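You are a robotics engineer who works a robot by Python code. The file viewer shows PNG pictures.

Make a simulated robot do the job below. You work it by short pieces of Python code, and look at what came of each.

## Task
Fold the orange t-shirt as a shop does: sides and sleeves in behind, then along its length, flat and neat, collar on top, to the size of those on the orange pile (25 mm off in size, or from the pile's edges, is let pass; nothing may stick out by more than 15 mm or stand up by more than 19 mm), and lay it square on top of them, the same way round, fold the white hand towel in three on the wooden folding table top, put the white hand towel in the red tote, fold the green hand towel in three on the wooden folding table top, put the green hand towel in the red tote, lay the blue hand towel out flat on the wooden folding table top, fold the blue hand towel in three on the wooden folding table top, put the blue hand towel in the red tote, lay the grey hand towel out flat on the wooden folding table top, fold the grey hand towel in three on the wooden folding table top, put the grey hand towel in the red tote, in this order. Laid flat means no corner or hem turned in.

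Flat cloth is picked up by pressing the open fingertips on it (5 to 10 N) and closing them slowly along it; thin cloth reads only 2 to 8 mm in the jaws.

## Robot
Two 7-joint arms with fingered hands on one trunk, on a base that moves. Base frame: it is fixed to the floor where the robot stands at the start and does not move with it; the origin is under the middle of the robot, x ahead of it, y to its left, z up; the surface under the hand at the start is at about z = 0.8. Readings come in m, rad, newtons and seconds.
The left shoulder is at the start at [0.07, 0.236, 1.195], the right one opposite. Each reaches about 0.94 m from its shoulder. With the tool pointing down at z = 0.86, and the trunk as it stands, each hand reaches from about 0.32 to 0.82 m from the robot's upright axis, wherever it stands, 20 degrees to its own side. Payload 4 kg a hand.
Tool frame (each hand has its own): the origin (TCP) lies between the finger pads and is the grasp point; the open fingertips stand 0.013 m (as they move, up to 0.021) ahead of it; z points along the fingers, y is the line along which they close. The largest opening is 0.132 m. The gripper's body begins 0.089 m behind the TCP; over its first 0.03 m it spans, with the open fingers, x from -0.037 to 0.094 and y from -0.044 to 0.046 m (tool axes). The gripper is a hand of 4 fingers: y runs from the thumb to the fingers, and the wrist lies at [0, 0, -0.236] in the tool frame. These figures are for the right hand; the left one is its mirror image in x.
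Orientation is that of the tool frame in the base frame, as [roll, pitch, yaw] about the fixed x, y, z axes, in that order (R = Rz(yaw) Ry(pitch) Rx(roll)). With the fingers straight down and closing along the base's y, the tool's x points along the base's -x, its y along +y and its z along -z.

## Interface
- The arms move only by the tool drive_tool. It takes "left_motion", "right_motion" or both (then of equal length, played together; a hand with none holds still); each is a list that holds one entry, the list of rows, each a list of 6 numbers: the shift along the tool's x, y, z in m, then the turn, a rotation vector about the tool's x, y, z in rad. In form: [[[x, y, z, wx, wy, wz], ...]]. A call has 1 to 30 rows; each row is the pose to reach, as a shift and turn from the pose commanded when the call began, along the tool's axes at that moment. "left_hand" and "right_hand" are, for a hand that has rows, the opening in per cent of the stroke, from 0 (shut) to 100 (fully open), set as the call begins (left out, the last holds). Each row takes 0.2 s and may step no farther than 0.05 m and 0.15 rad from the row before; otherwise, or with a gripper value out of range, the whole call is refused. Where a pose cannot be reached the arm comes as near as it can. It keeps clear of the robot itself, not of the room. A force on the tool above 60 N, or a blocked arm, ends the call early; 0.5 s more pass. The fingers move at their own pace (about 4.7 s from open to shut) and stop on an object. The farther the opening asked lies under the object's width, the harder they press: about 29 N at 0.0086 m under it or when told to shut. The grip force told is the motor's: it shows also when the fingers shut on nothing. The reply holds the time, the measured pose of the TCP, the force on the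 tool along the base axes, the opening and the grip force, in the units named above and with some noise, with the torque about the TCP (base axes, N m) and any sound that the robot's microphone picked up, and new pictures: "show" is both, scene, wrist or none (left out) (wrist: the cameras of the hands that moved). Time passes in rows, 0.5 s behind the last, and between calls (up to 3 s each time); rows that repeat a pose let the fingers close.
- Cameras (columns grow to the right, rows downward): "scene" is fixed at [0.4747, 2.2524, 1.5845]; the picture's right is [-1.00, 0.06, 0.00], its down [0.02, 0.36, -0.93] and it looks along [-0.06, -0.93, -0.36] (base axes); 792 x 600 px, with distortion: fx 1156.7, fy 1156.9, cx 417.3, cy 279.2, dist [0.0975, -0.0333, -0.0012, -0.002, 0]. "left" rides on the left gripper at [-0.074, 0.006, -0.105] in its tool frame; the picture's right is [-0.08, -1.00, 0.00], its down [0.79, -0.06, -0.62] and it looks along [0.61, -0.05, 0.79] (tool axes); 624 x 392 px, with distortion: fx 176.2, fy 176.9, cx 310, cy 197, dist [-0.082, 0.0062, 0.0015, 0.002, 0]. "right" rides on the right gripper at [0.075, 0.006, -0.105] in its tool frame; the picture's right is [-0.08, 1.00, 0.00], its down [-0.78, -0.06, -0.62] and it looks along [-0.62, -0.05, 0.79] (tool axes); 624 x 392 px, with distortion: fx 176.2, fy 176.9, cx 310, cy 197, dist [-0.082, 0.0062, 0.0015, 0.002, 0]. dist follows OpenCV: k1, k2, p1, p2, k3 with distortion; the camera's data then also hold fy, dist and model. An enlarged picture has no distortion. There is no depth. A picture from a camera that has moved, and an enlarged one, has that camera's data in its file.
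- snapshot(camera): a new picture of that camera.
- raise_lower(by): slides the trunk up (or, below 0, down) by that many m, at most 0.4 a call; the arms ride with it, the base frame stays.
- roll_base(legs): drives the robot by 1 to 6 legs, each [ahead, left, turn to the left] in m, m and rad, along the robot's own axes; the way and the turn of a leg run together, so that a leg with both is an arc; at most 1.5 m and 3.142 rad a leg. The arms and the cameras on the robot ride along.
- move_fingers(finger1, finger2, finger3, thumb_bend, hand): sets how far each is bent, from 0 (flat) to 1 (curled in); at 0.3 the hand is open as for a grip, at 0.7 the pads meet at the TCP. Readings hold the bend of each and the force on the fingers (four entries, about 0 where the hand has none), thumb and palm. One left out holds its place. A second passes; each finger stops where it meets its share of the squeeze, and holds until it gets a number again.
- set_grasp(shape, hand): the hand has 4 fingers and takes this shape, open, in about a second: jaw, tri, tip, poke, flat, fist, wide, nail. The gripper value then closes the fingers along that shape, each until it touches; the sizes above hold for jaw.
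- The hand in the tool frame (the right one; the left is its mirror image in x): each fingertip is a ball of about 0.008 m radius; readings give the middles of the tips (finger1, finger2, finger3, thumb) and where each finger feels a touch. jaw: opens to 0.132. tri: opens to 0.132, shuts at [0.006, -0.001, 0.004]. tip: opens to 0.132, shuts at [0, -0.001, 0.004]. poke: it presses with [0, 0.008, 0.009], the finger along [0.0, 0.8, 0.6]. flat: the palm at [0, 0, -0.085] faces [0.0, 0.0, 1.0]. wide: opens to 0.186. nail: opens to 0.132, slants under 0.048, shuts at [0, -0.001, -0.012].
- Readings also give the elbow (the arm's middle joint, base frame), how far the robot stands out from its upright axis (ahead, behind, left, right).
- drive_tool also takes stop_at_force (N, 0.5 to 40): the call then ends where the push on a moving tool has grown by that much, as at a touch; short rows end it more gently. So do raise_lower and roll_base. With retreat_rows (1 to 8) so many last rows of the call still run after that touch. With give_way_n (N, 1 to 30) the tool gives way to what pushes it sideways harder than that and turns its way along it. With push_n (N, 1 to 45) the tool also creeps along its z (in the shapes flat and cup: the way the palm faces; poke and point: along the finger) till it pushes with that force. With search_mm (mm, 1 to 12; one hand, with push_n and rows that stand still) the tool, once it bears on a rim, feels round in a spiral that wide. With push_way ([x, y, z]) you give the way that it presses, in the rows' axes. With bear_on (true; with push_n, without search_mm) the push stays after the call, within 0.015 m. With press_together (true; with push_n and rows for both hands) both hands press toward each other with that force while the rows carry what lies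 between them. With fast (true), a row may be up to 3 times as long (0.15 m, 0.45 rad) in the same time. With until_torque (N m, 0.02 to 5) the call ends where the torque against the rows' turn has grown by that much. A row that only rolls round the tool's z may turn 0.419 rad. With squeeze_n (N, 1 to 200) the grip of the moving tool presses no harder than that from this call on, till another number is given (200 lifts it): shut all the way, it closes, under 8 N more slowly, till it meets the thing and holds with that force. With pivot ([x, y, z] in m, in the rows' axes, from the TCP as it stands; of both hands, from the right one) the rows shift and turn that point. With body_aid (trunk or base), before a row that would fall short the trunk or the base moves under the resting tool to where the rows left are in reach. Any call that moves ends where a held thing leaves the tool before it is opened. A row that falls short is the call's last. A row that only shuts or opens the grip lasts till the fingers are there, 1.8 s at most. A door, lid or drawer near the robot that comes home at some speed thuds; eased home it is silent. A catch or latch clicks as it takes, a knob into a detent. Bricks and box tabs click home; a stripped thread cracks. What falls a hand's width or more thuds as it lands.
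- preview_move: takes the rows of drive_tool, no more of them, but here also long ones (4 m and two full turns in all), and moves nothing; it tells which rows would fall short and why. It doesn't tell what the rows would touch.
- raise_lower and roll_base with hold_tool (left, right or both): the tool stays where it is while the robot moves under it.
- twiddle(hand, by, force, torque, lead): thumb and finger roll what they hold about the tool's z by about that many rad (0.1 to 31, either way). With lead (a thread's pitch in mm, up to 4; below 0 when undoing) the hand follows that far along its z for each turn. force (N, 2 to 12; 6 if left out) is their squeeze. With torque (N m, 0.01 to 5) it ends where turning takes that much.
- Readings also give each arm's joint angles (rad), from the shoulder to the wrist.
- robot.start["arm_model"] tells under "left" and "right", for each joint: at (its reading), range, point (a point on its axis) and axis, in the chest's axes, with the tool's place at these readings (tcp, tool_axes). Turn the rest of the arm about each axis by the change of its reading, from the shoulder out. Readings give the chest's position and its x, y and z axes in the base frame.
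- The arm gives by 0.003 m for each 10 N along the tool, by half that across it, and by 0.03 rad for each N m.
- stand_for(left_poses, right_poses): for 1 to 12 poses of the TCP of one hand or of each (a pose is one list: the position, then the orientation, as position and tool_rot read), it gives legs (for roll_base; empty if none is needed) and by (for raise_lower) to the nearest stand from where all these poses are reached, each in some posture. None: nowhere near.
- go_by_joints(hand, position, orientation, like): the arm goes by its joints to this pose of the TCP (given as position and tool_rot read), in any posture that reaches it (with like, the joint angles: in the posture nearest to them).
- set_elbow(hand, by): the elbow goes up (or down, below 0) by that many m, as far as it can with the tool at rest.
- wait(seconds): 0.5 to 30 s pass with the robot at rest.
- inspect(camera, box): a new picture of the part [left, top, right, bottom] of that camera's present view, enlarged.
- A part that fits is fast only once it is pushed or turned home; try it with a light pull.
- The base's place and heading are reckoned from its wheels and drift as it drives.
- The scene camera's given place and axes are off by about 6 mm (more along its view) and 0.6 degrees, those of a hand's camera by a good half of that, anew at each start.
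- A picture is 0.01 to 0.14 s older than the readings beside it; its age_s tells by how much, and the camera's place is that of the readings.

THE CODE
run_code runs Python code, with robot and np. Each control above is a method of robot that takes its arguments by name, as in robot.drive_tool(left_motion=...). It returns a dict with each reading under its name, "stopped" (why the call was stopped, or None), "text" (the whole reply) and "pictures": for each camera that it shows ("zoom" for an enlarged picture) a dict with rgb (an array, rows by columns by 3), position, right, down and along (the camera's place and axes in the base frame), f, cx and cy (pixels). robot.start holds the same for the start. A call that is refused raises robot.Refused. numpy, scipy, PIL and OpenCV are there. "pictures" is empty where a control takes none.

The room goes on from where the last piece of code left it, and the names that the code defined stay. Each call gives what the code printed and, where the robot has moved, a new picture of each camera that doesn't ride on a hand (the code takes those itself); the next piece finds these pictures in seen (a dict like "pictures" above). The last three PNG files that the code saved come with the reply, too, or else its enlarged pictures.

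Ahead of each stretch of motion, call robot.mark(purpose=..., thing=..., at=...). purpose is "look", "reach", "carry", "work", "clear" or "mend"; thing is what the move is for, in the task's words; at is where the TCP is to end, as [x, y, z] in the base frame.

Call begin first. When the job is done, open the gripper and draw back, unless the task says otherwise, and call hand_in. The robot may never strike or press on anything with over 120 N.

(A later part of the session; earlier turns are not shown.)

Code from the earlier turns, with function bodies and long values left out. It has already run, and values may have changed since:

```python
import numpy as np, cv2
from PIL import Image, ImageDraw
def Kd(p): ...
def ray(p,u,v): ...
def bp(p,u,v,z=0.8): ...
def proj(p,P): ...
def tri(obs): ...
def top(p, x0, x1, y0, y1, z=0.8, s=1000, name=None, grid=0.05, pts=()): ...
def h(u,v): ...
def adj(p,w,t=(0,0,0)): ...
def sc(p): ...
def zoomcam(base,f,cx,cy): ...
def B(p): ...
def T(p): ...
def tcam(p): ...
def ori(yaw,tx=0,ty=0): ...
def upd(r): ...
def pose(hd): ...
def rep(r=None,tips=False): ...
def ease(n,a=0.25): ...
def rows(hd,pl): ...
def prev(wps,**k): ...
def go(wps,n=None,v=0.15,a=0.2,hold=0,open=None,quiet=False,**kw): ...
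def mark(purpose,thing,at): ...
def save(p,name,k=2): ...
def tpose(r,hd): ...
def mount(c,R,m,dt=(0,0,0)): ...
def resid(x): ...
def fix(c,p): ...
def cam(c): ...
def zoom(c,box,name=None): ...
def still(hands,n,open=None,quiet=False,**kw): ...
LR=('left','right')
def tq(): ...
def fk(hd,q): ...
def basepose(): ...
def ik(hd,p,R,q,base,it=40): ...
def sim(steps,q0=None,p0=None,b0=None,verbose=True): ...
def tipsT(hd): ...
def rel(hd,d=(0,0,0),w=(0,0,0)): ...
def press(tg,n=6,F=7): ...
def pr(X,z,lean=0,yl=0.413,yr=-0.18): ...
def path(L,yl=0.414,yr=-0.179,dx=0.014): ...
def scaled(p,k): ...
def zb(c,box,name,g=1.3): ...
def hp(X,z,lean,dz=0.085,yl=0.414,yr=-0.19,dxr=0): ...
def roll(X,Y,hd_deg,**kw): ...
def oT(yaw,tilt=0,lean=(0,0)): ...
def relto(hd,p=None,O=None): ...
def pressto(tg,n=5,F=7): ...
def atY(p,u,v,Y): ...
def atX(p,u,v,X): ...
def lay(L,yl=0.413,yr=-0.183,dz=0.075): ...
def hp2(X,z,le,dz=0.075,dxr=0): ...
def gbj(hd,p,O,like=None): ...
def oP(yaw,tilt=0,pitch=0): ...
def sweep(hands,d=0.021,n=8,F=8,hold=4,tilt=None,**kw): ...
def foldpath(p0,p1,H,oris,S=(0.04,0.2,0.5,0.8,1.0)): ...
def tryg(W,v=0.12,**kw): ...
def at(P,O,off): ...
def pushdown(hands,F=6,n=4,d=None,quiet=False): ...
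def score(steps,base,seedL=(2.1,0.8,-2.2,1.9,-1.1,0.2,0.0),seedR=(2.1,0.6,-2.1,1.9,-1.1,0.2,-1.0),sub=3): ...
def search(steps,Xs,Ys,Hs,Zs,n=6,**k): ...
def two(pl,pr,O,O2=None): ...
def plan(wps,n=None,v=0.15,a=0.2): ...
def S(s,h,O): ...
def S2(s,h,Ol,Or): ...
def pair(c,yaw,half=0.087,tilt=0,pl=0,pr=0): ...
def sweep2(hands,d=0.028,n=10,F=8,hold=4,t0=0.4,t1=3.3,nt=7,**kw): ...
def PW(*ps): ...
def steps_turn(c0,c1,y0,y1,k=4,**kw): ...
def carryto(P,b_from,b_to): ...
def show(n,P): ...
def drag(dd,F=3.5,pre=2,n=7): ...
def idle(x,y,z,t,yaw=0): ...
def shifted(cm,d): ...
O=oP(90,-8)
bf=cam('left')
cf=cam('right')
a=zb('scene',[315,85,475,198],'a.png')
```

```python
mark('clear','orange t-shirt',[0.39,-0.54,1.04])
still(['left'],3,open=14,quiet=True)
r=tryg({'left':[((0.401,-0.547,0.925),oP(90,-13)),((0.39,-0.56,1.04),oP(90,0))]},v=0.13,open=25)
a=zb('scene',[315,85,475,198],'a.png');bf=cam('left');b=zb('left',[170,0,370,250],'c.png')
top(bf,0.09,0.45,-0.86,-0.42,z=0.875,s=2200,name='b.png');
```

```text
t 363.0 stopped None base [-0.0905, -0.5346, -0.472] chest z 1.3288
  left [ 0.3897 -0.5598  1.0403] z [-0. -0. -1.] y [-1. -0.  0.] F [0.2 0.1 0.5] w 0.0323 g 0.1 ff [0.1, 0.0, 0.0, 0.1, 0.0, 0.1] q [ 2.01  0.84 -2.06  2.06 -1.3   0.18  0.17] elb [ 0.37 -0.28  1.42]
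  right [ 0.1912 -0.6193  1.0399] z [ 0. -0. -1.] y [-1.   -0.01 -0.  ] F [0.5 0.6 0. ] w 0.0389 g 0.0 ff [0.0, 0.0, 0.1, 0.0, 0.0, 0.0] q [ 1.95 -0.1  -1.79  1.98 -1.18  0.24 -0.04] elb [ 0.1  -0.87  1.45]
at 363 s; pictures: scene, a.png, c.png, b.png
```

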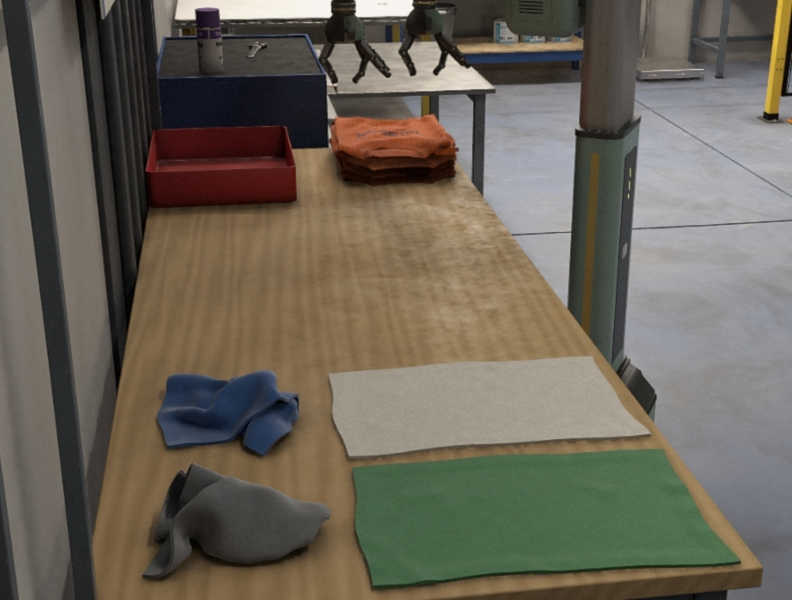

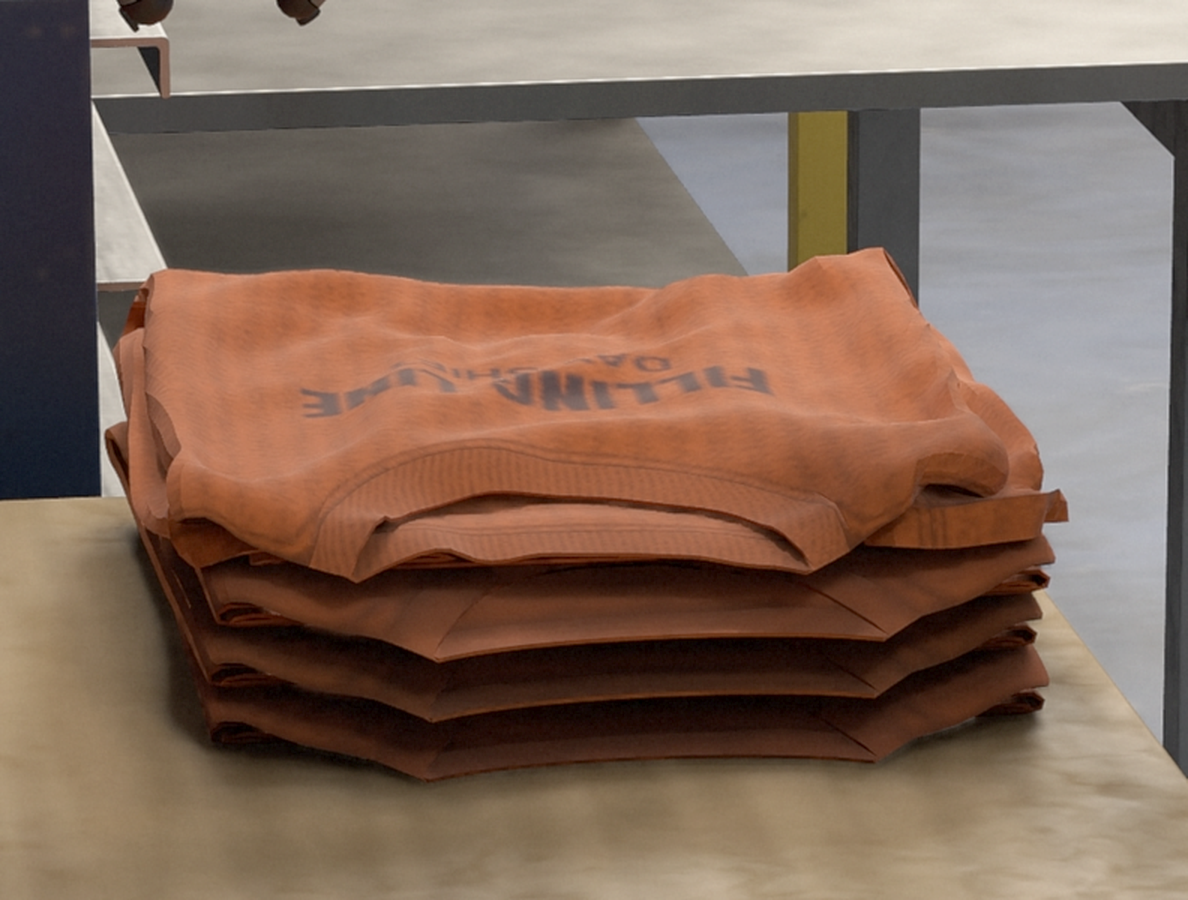

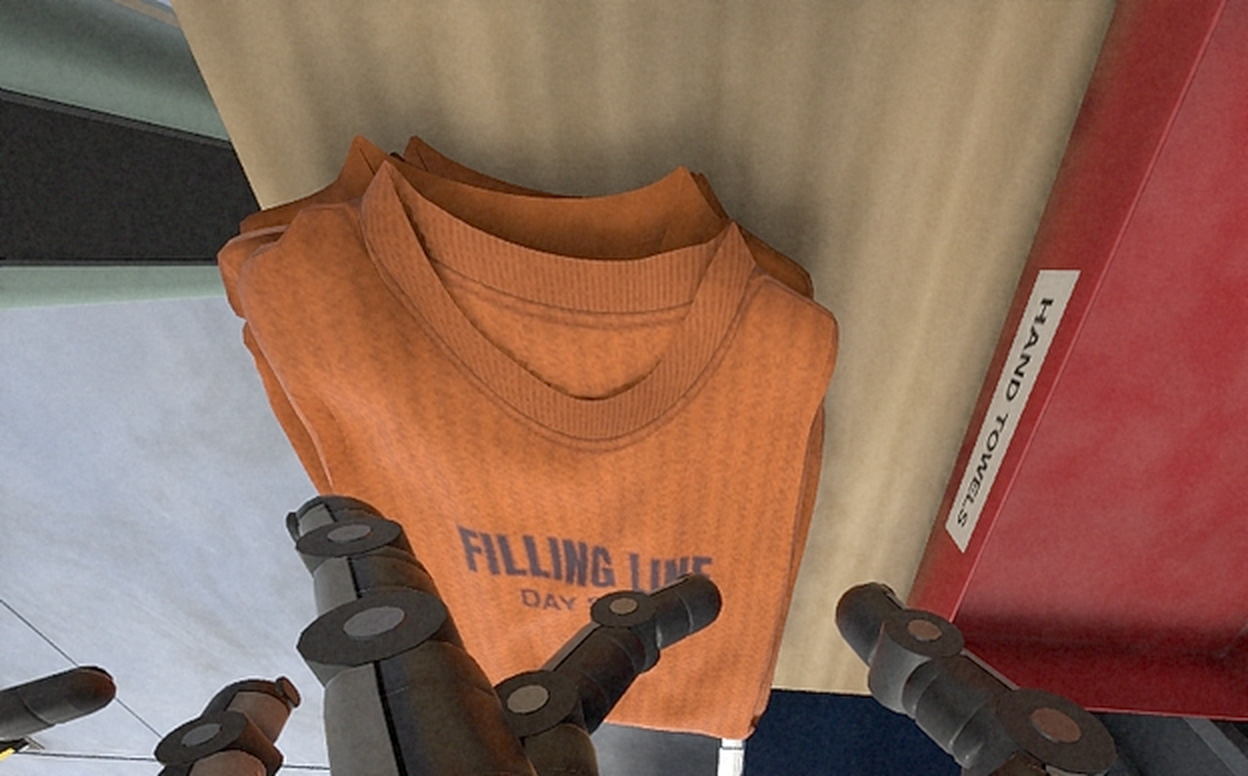

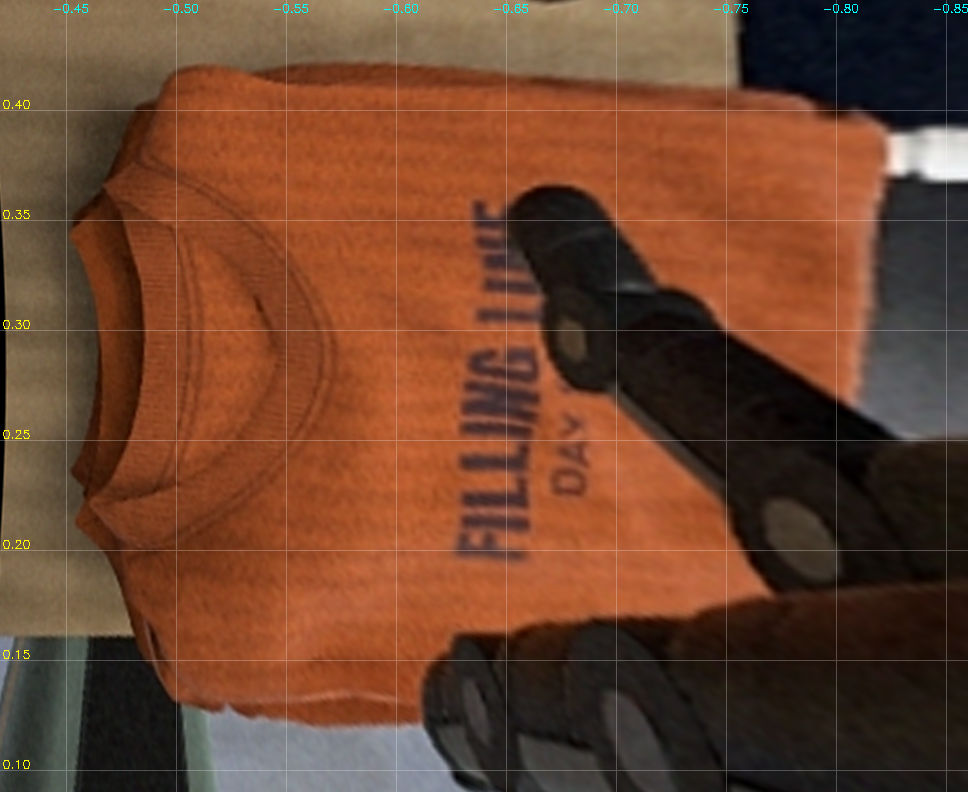

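```python
print(oP(0,-15,12).apply([0,0,1]).round(2))
Ol=oP(0,-15,12);Or=oP(0,-15,-12)
if Ol.apply([0,0,1])[0]>0: Ol,Or=Or,Ol
WA={'left':[((0.43,-0.70,0.96),oP(20,-10)),((0.436,-0.745,0.90),Ol),((0.434,-0.745,0.873),Ol)],'right':[((0.125,-0.72,0.96),oP(20,-10)),((0.104,-0.765,0.90),Or),((0.106,-0.765,0.876),Or)]}
WB={'left':[((0.412,-0.69,0.873),Ol),((0.411,-0.52,0.874),Ol),((0.43,-0.50,0.885),Ol)],'right':[((0.132,-0.71,0.876),Or),((0.134,-0.545,0.876),Or),((0.112,-0.53,0.885),Or)]}
prev({h:WA[h]+WB[h] for h in LR})
sim([(None,{h:(WA[h]+WB[h])[k] for h in LR}) for k in range(6)]);
```

```text
[-0.2   0.26 -0.94]
left hand would fall short: row 19 (row 19: joint 3 at its end (1 is at the shoulder); short by 0.031 m and 0.052 rad; another posture of the arm reaches the last pose; with body_aid the robot looks for a place from which the rows are in reach)
left fingertips at the last pose, as now bent (base frame): [[0.496, -0.363, 0.914], [0.473, -0.434, 0.886], [0.452, -0.365, 0.928], [0.475, -0.483, 0.875]]
right fingertips at the last pose, as now bent (base frame): [[0.122, -0.426, 0.916], [0.157, -0.489, 0.888], [0.166, -0.42, 0.929], [0.164, -0.544, 0.874]]
base [ -0.14  -0.52 -32.29   1.33] gap 0.22 | l err 0.000 q [1.8, 0.2, -2.3, 1.3, -1.1, 0.5, -1.1] elb [0.35, -0.51, 1.4] | r err 0.000 q [1.7, 0.3, -2.0, 2.2, -1.1, 0.1, 0.9] elb [0.03, -1.01, 1.37]
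base [ -0.14  -0.52 -32.29   1.33] gap 0.28 | l err 0.014 q [1.5, -0.2, -2.5, 0.6, -1.2, 0.9, -1.8] elb [0.29, -0.61, 1.3] | r err 0.000 q [1.5, 0.7, -2.1, 2.3, -0.8, -0.4, 0.8] elb [-0.08, -1.08, 1.31]
base [ -0.14  -0.52 -32.29   1.33] gap 0.33 | l err 0.018 q [1.5, -0.2, -2.5, 0.6, -1.2, 0.9, -1.8] elb [0.29, -0.6, 1.28] | r err 0.000 q [1.5, 0.7, -2.1, 2.2, -0.8, -0.4, 0.8] elb [-0.08, -1.08, 1.28]
base [ -0.14  -0.52 -32.29   1.33] gap 0.28 | l err 0.012 q [1.5, 0.1, -2.3, 0.9, -1.3, 0.6, -1.8] elb [0.34, -0.55, 1.3] | r err 0.000 q [1.4, 0.5, -2.0, 2.2, -0.9, -0.4, 0.9] elb [-0.02, -1.05, 1.27]
base [ -0.14  -0.52 -32.29   1.33] gap 0.28 | l err 0.000 q [1.7, 0.6, -2.3, 1.5, -1.2, 0.3, -1.7] elb [0.39, -0.38, 1.34] | r err 0.000 q [1.3, -0.0, -1.9, 2.1, -1.0, -0.6, 1.4] elb [0.09, -0.91, 1.24]
base [ -0.14  -0.52 -32.29   1.33] gap 0.28 | l err 0.000 q [1.7, 0.6, -2.3, 1.5, -1.2, 0.3, -1.8] elb [0.39, -0.37, 1.35] | r err 0.000 q [1.3, -0.1, -1.9, 2.1, -1.1, -0.6, 1.5] elb [0.1, -0.89, 1.24]
at 363 s; pictures: scene
```

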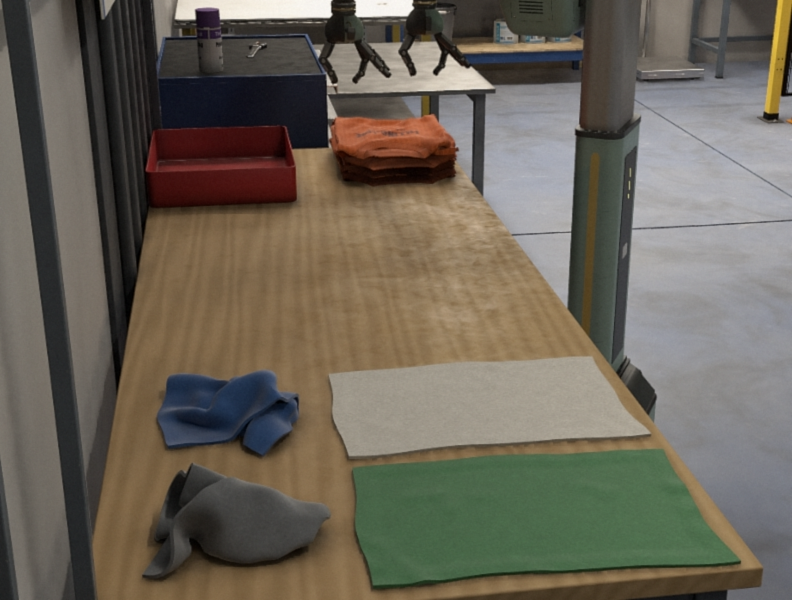

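```python
Ol=ori(-22,0,9);Or=ori(24,0,-10);print(Ol.apply([0,0,1]).round(2),Or.apply([0,0,1]).round(2))
WA={'left':[((0.425,-0.68,0.96),ori(0,0,4)),((0.438,-0.72,0.90),Ol),((0.437,-0.72,0.872),Ol)],'right':[((0.125,-0.72,0.96),ori(35,0,-5)),((0.102,-0.755,0.90),Or),((0.103,-0.755,0.875),Or)]}
WB={'left':[((0.416,-0.67,0.872),Ol),((0.415,-0.515,0.873),Ol),((0.436,-0.50,0.885),Ol)],'right':[((0.129,-0.70,0.875),Or),((0.131,-0.55,0.875),Or),((0.108,-0.54,0.885),Or)]}
mark('work','orange t-shirt',[0.415,-0.515,0.873])
prev({h:WA[h]+WB[h] for h in LR})
r=tryg(WA,v=0.13,a=0.4,open=4)
for hd in LR: print(hd,np.round(tipsT(hd),3).tolist())
b=zb('left',[170,90,450,260],'b.png');c=zb('right',[170,90,450,260],'c.png')
```

```text
[-0.16  0.   -0.99] [ 0.17  0.   -0.98]
every row is in reach
left fingertips at the last pose, as now bent (base frame): [[0.532, -0.37, 0.885], [0.487, -0.435, 0.879], [0.49, -0.354, 0.895], [0.473, -0.483, 0.883]]
right fingertips at the last pose, as now bent (base frame): [[0.087, -0.451, 0.885], [0.144, -0.503, 0.879], [0.125, -0.426, 0.895], [0.171, -0.553, 0.884]]
t 370.1 stopped None base [-0.0905, -0.5346, -0.472] chest z 1.3291
  left [ 0.4382 -0.7206  0.8725] z [-0.15 -0.   -0.99] y [ 0.37  0.93 -0.06] F [0.3 0.1 0.5] w 0.0057 g 0.1 ff [0.1, 0.0, 0.1, 0.1, 0.1, 0.1] q [ 1.6   0.27 -2.19  1.16 -1.01  0.41 -2.  ] elb [ 0.37 -0.49  1.32]
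  right [ 0.1012 -0.7546  0.8751] z [ 0.17  0.   -0.99] y [-0.4   0.91 -0.07] F [0.1 0.2 0.5] w 0.0053 g 0.0 ff [0.1, 0.0, 0.0, 0.1, 0.1, 0.0] q [ 1.55  0.33 -2.14  2.28 -1.07 -0.55  0.87] elb [ 0.03 -1.01  1.31]
left [[0.499, -0.633, 0.875], [0.442, -0.711, 0.866], [0.457, -0.617, 0.882], [0.433, -0.731, 0.87]]
right [[0.038, -0.671, 0.874], [0.098, -0.745, 0.87], [0.079, -0.65, 0.884], [0.107, -0.766, 0.872]]
at 370 s; pictures: scene, b.png, c.png
```

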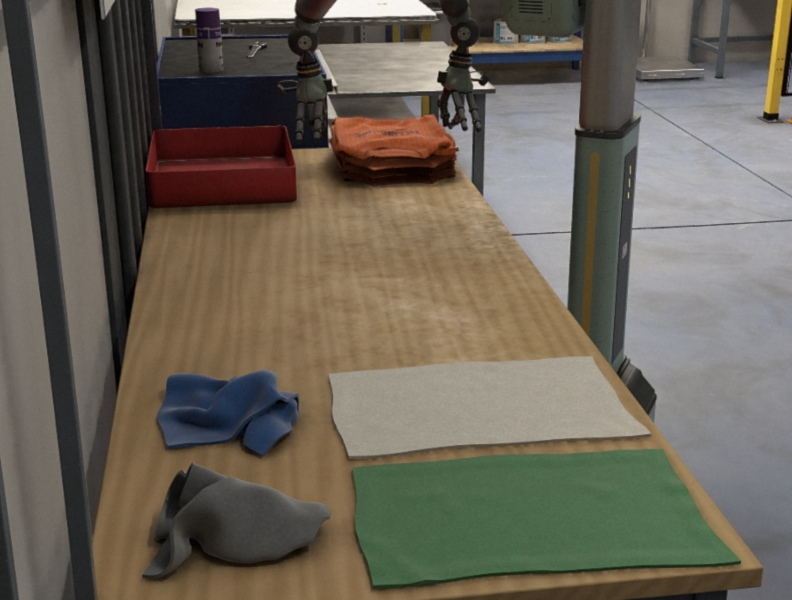

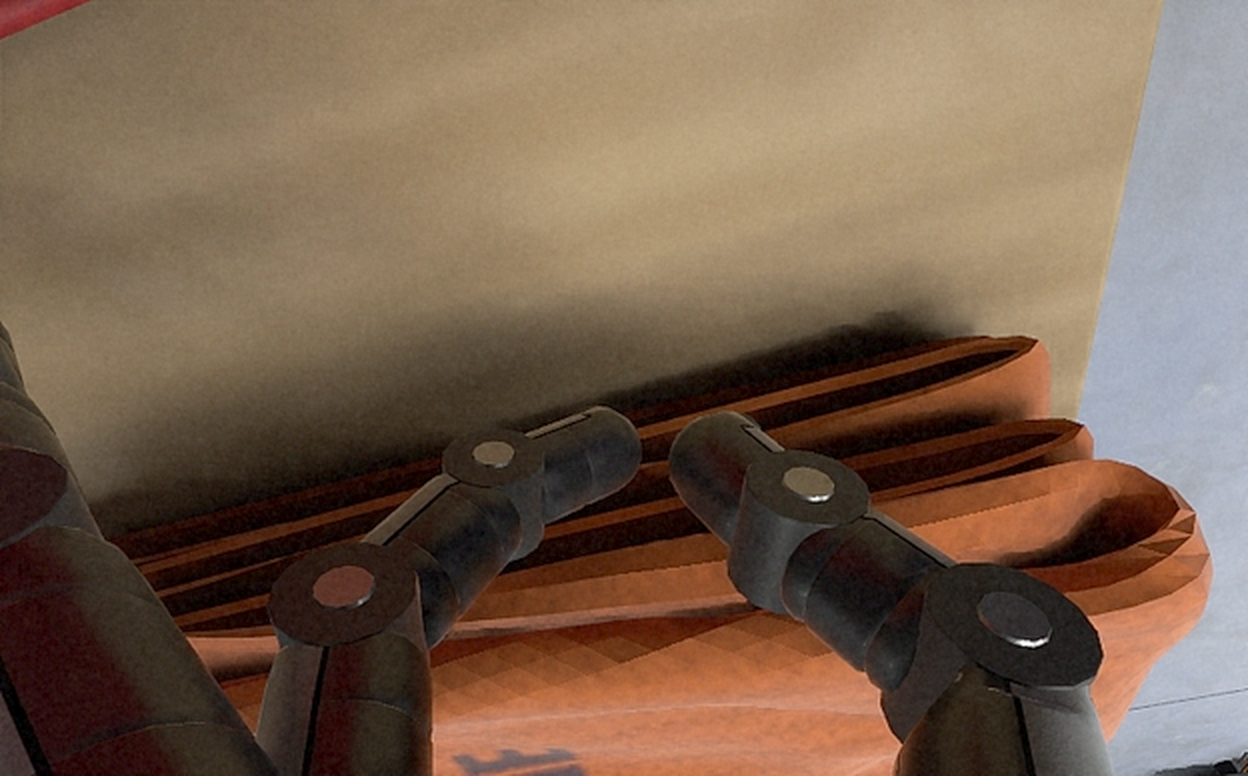

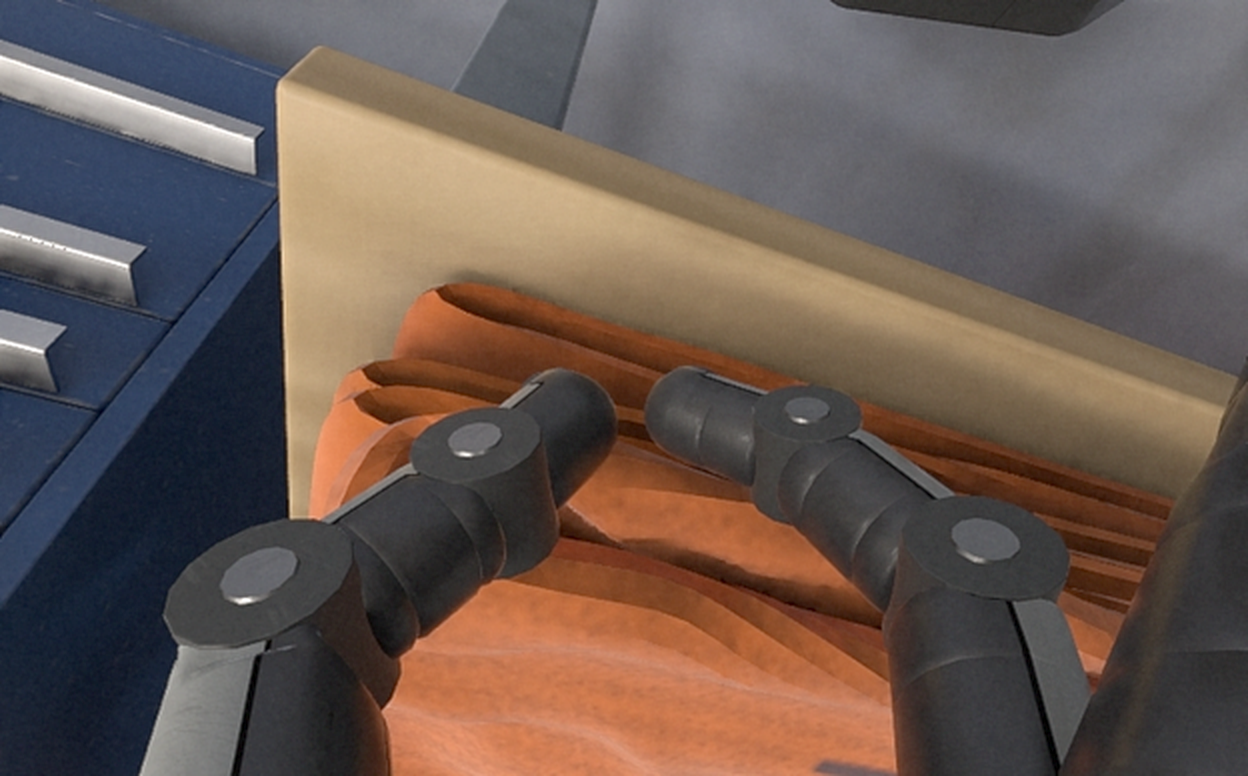

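```python
Ol=ori(-14,0,10);Or=ori(16,0,-11)
WB={'left':[((0.415,-0.67,0.872),Ol),((0.414,-0.52,0.873),Ol)],'right':[((0.130,-0.70,0.875),Or),((0.132,-0.555,0.875),Or)]}
r=tryg(WB,v=0.07)
a0=zb('scene',[315,85,475,198],'c.png')
mark('clear','orange t-shirt',[0.39,-0.52,1.04])
r=tryg({'left':[((0.431,-0.515,0.885),Ol),((0.425,-0.515,0.95),ori(0,0,5)),((0.39,-0.54,1.04),oP(60))],'right':[((0.111,-0.555,0.885),Or),((0.12,-0.57,0.95),ori(30,0,-5)),((0.19,-0.62,1.04),oP(80))]},v=0.13,a=0.4,open=30)
a=zb('scene',[315,85,475,198],'a.png');bf=cam('left');cf=cam('right')
i1=top(bf,0.09,0.45,-0.86,-0.42,z=0.874,s=1600,name='b.png');i2=top(cf,0.09,0.45,-0.86,-0.42,z=0.874,s=1600,name='d.png')
Image.fromarray(np.hstack([np.array(Image.open('b.png')),np.array(Image.open('d.png'))])).save('b.png');Image.open('c.png').save('c.png');Image.open('a.png').save('a.png')
```

```text
t 374.9 stopped None base [-0.0905, -0.5346, -0.472] chest z 1.3287
  left [ 0.4153 -0.5188  0.8726] z [-0.18  0.   -0.98] y [ 0.24  0.97 -0.04] F [ 0.2 -0.1  0. ] w 0.0057 g 0.1 ff [0.0, 0.1, 0.0, 0.0, 0.0, 0.0] q [ 1.65  0.85 -2.17  1.71 -1.06  0.15 -1.98] elb [ 0.39 -0.29  1.33]
  right [ 0.133  -0.5553  0.8749] z [ 0.19 -0.   -0.98] y [-0.27  0.96 -0.05] F [ 0.3 -0.5  1. ] w 0.0059 g 0.1 ff [0.2, 0.0, 0.1, 0.0, 0.0, 0.1] q [ 1.44 -0.31 -2.    1.98 -1.3  -0.46  1.44] elb [ 0.14 -0.81  1.27]
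t 381.3 stopped None base [-0.0905, -0.5346, -0.472] chest z 1.3292
  left [ 0.3882 -0.5407  1.0398] z [ 0.  0. -1.] y [-0.86  0.5  -0.  ] F [0.2 0.1 0.1] w 0.0398 g 0.0 ff [0.0, 0.0, 0.1, 0.0, 0.0, 0.0] q [ 2.02  0.89 -2.06  2.1  -1.32  0.17 -0.38] elb [ 0.37 -0.26  1.42]
  right [ 0.1896 -0.6201  1.0404] z [ 0. -0. -1.] y [-0.98  0.18 -0.  ] F [0.2 0.2 0.3] w 0.0403 g 0.1 ff [0.0, 0.1, 0.1, 0.0, 0.1, 0.1] q [ 1.98 -0.1  -1.81  2.   -1.15  0.25  0.15] elb [ 0.1  -0.87  1.46]
at 381 s; pictures: scene, b.png, c.png, a.png
```

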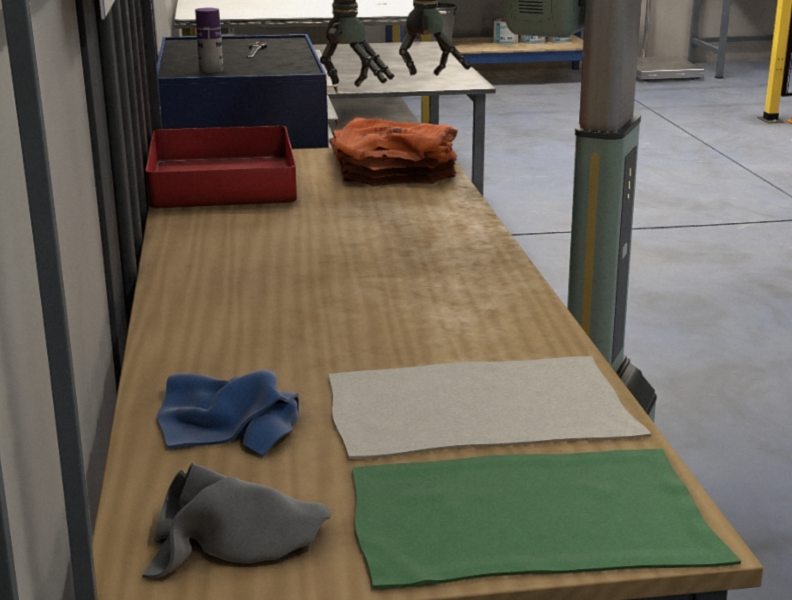

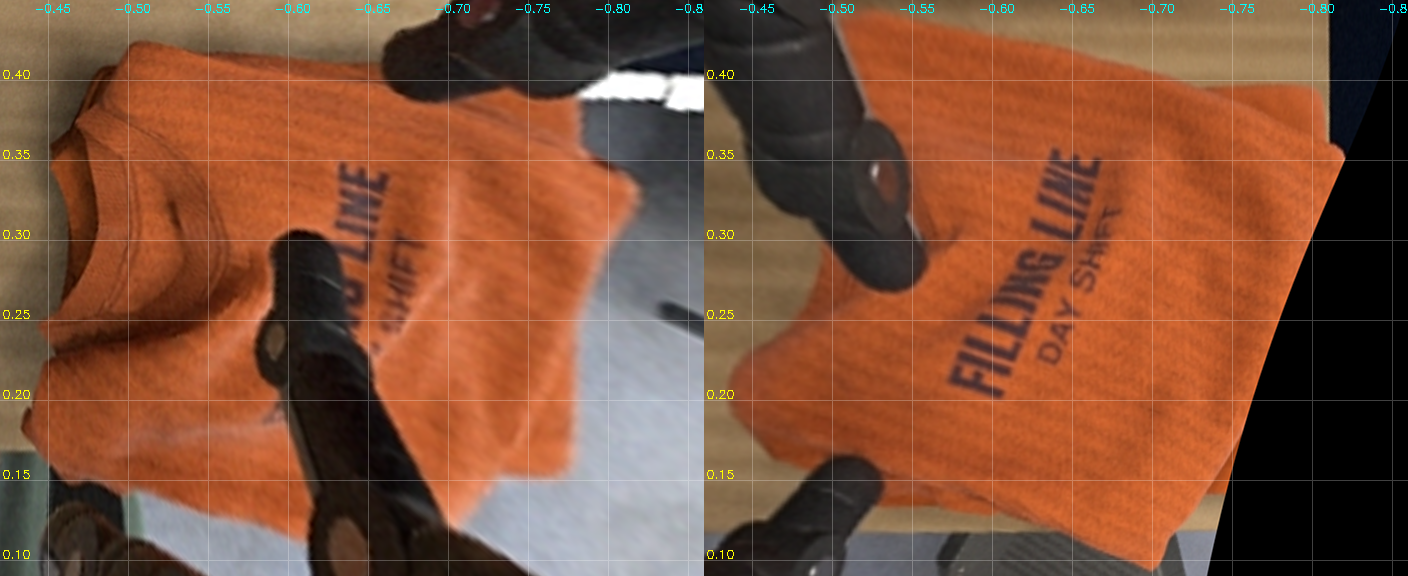

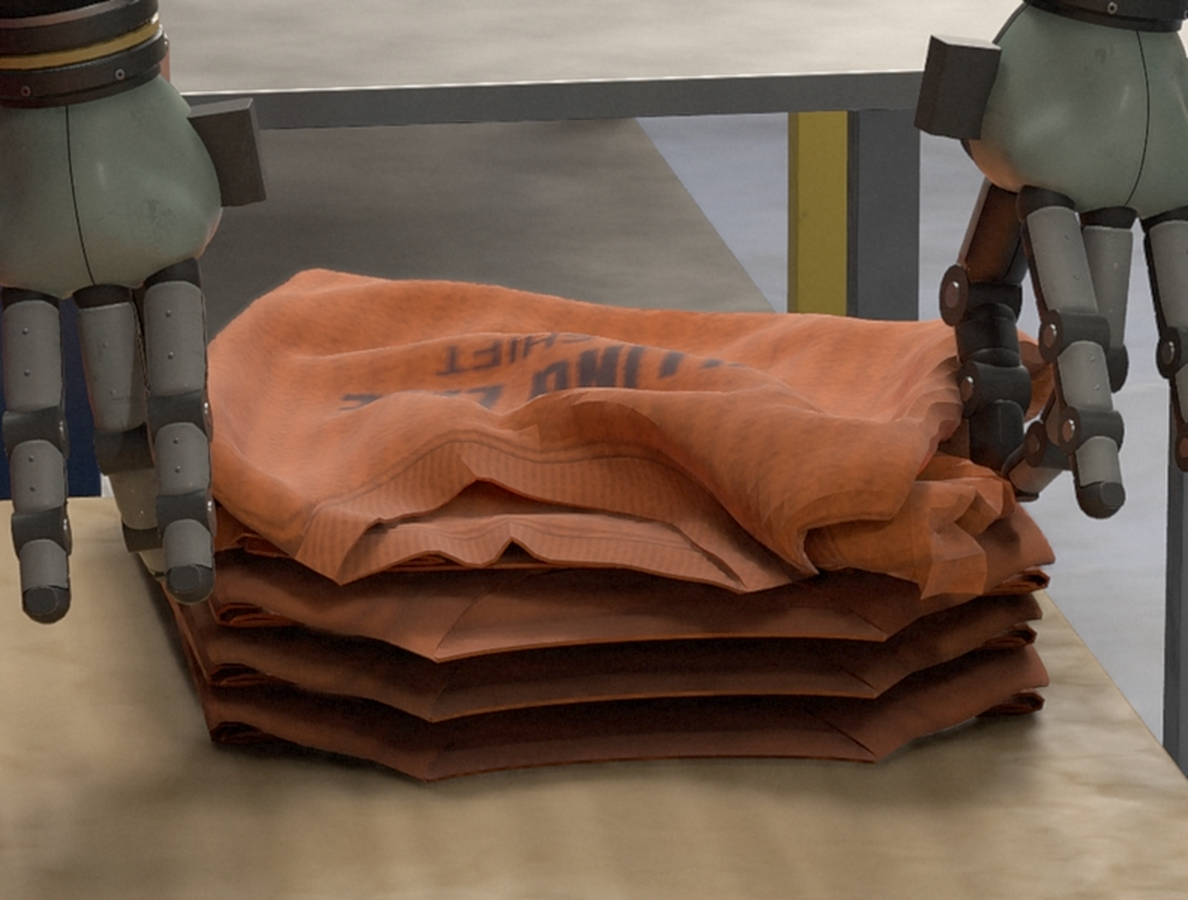

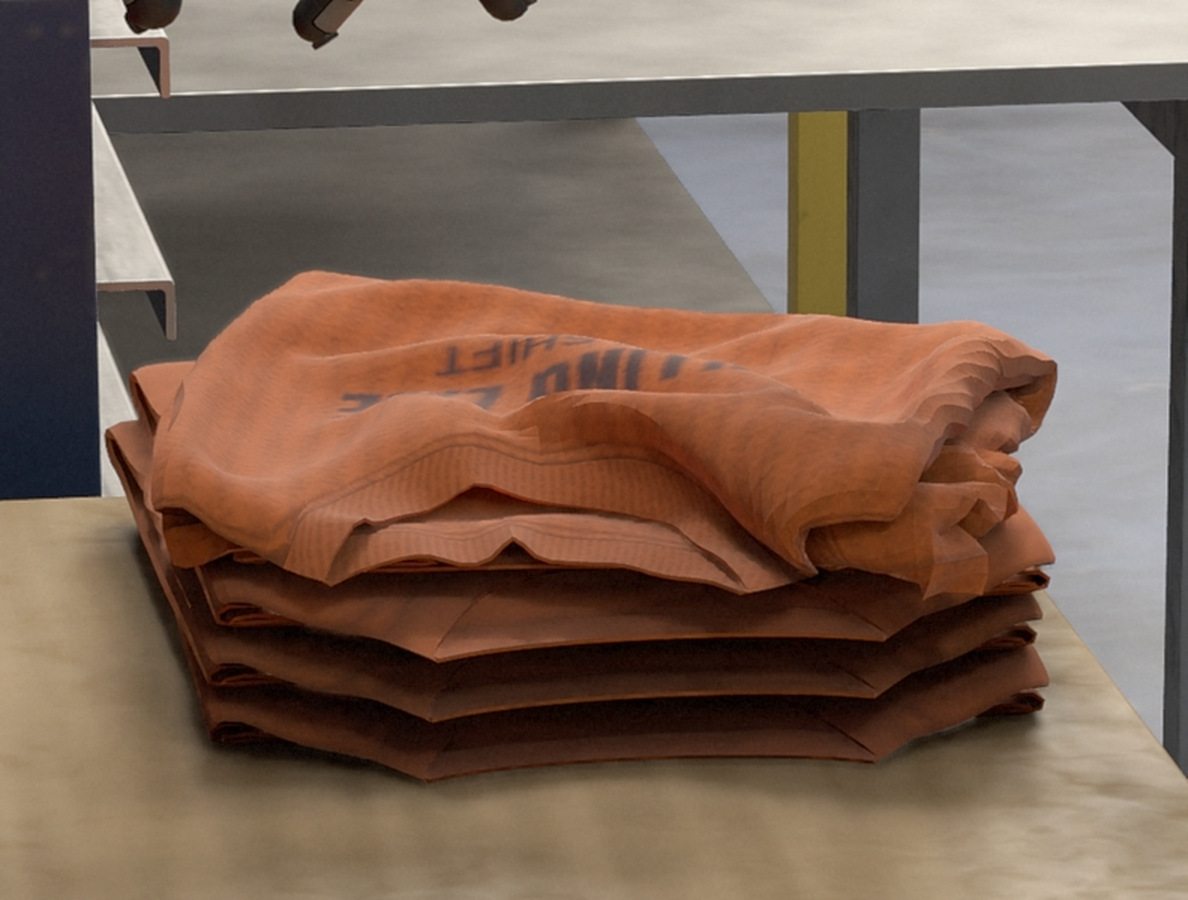

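```python
mark('mend','orange t-shirt',[0.31,-0.75,0.98])
r=tryg({'left':[((0.325,-0.755,0.99),oP(-20))],'right':[((0.145,-0.69,0.99),oP(-20))]},v=0.14,a=0.45,open=45)
bf=zb('left',None,'b.png');cf=zb('right',None,'c.png')
i1=top(bf,0.04,0.45,-0.88,-0.42,z=0.878,s=1500,name='a.png');i2=top(cf,0.04,0.45,-0.88,-0.42,z=0.878,s=1500,name='d.png')
Image.fromarray(np.hstack([np.array(Image.open('a.png')),np.array(Image.open('d.png'))])).save('a.png');Image.open('b.png').save('b.png');Image.open('c.png').save('c.png')
```

```text
t 388.4 stopped None base [-0.0905, -0.5346, -0.472] chest z 1.3296
  left [ 0.326  -0.7553  0.9906] z [-0. -0. -1.] y [ 0.34  0.94 -0.  ] F [ 0.2 -0.1  0. ] w 0.059 g 0.1 ff [0.0, 0.0, 0.0, 0.0, 0.0, 0.0] q [ 1.88  0.23 -2.08  1.7  -1.1   0.24 -1.47] elb [ 0.36 -0.49  1.42]
  right [ 0.1441 -0.6904  0.9894] z [-0. -0. -1.] y [ 0.34  0.94 -0.  ] F [ 0.9  0.3 -0.2] w 0.0585 g 0.1 ff [0.1, 0.1, 0.1, 0.0, 0.0, 0.0] q [ 1.81  0.1  -1.87  2.18 -1.21  0.04  1.84] elb [ 0.08 -0.95  1.4 ]
at 388 s; pictures: scene, a.png, b.png, c.png
```

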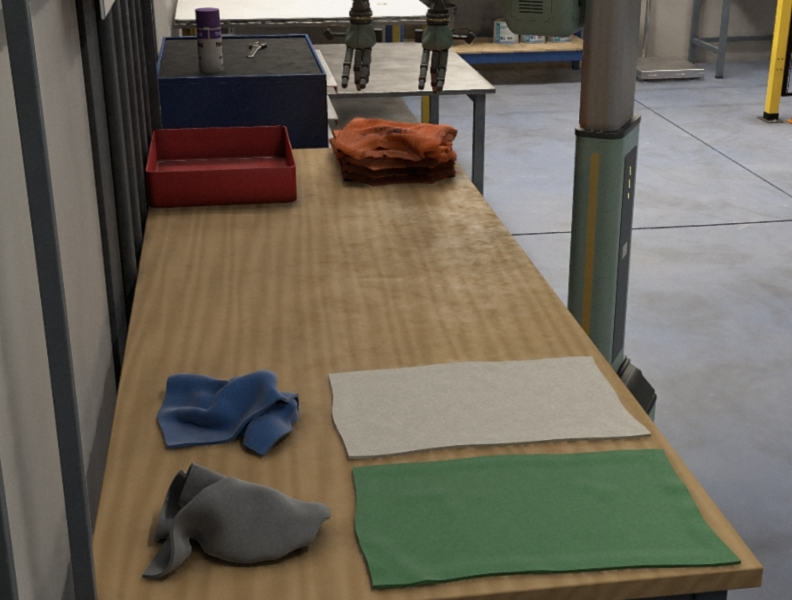

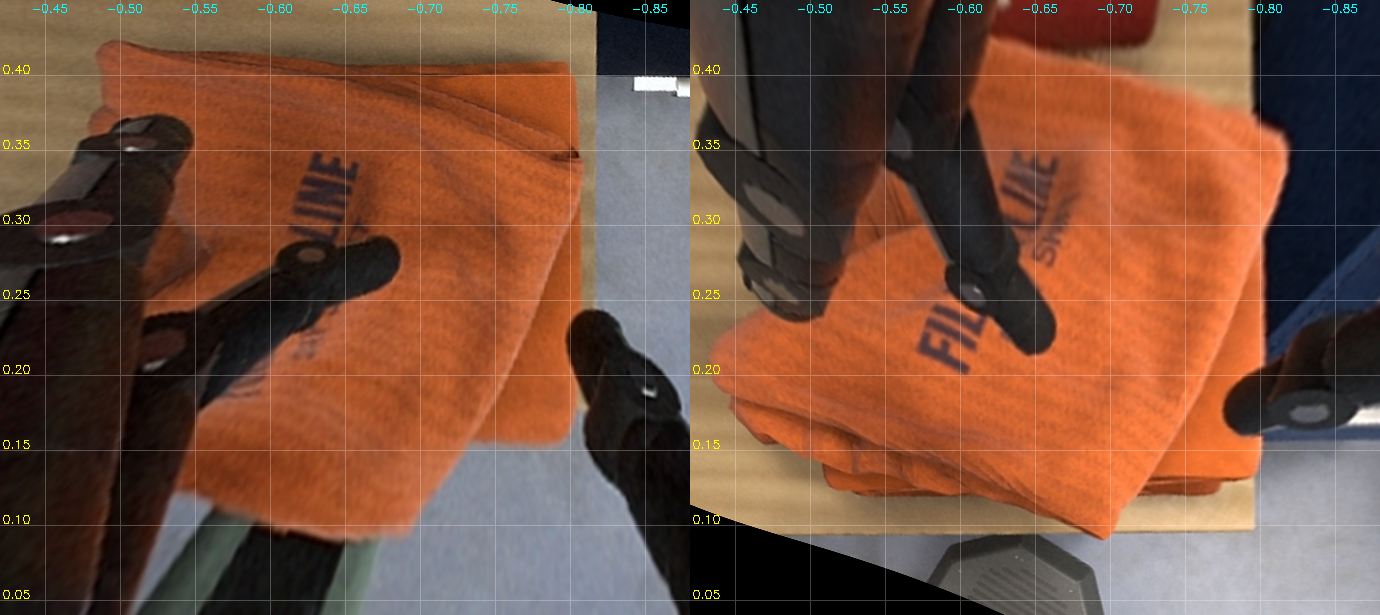

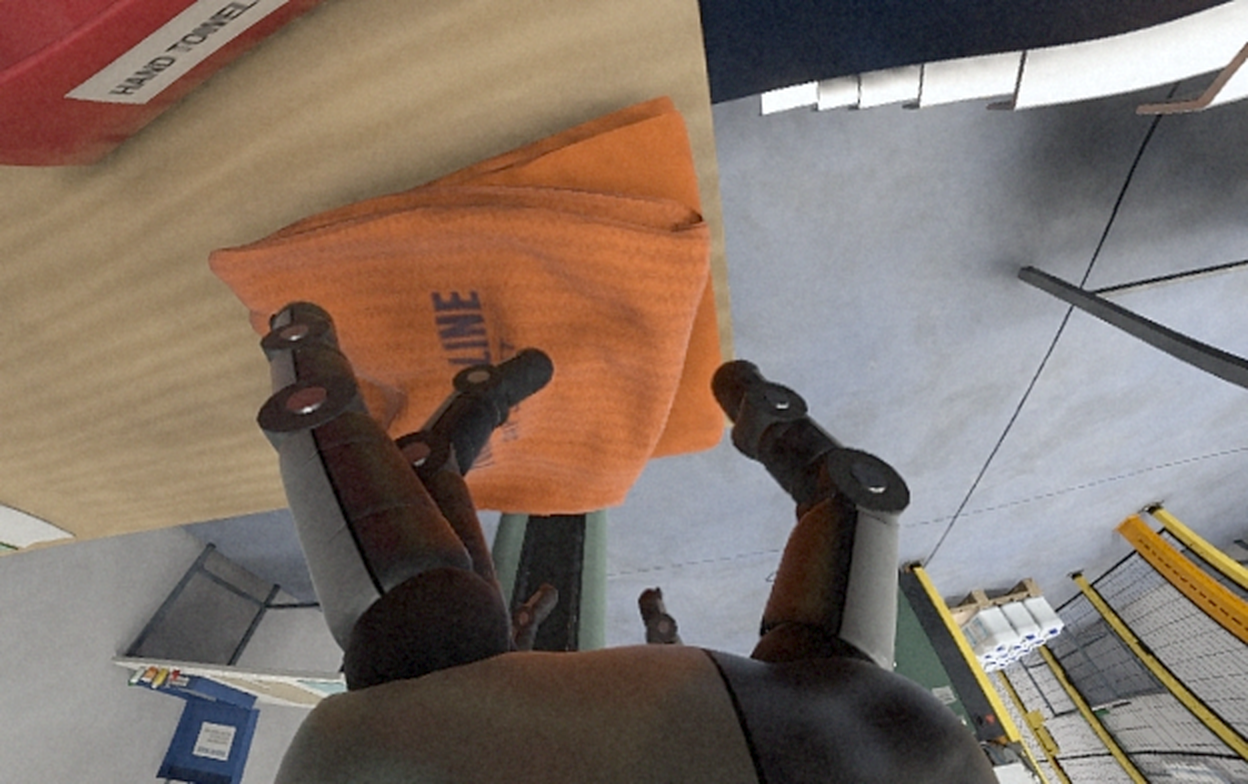

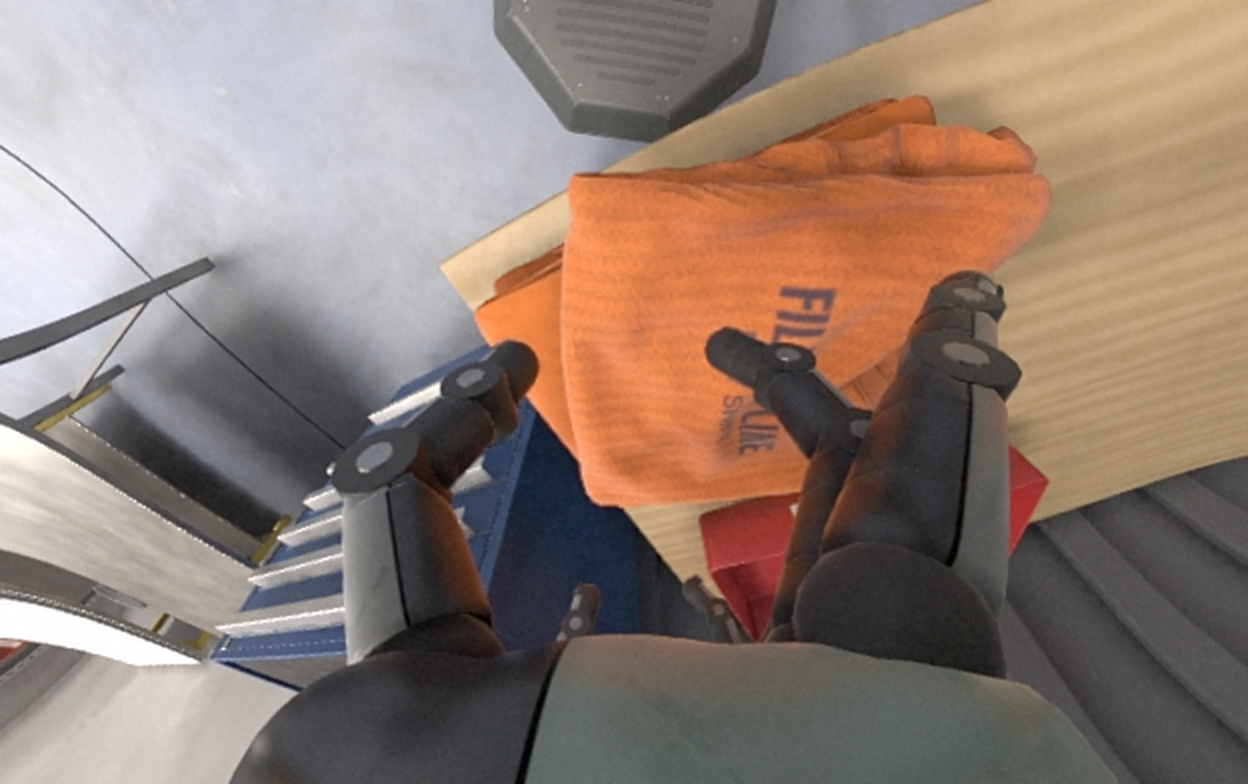

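```python
mark('mend','orange t-shirt',[0.307,-0.773,0.876])
O=oP(-22,-5.5)
r=tryg({'left':[((0.307,-0.772,0.93),O),((0.307,-0.772,0.90),O)],'right':[((0.156,-0.7095,0.93),O),((0.156,-0.7095,0.90),O)]},v=0.1)
b=zb('left',[200,90,420,250],'b.png');c=zb('right',[200,90,420,250],'c.png')
for hd in LR: print(hd,np.round(tipsT(hd),3).tolist())
```

```text
t 390.6 stopped None base [-0.0905, -0.5346, -0.472] chest z 1.3291
  left [ 0.3068 -0.7722  0.8994] z [ 0.04  0.09 -1.  ] y [0.37 0.92 0.1 ] F [0.1 0.1 0.8] w 0.059 g 0.1 ff [0.0, 0.1, 0.1, 0.0, 0.0, 0.0] q [ 1.71  0.03 -2.17  1.5  -1.08  0.18 -1.5 ] elb [ 0.33 -0.56  1.36]
  right [ 0.1572 -0.709   0.9007] z [ 0.04  0.09 -1.  ] y [0.37 0.93 0.1 ] F [0.1 0.6 0.4] w 0.0587 g 0.1 ff [0.1, 0.0, 0.0, 0.1, 0.1, 0.1] q [ 1.62  0.2  -2.03  2.08 -1.05 -0.18  1.62] elb [ 0.07 -0.98  1.33]
left [[0.366, -0.686, 0.922], [0.321, -0.737, 0.898], [0.323, -0.67, 0.922], [0.292, -0.807, 0.893]]
right [[0.172, -0.607, 0.921], [0.171, -0.674, 0.899], [0.217, -0.623, 0.923], [0.143, -0.744, 0.894]]
at 391 s; pictures: scene, b.png, c.png
```

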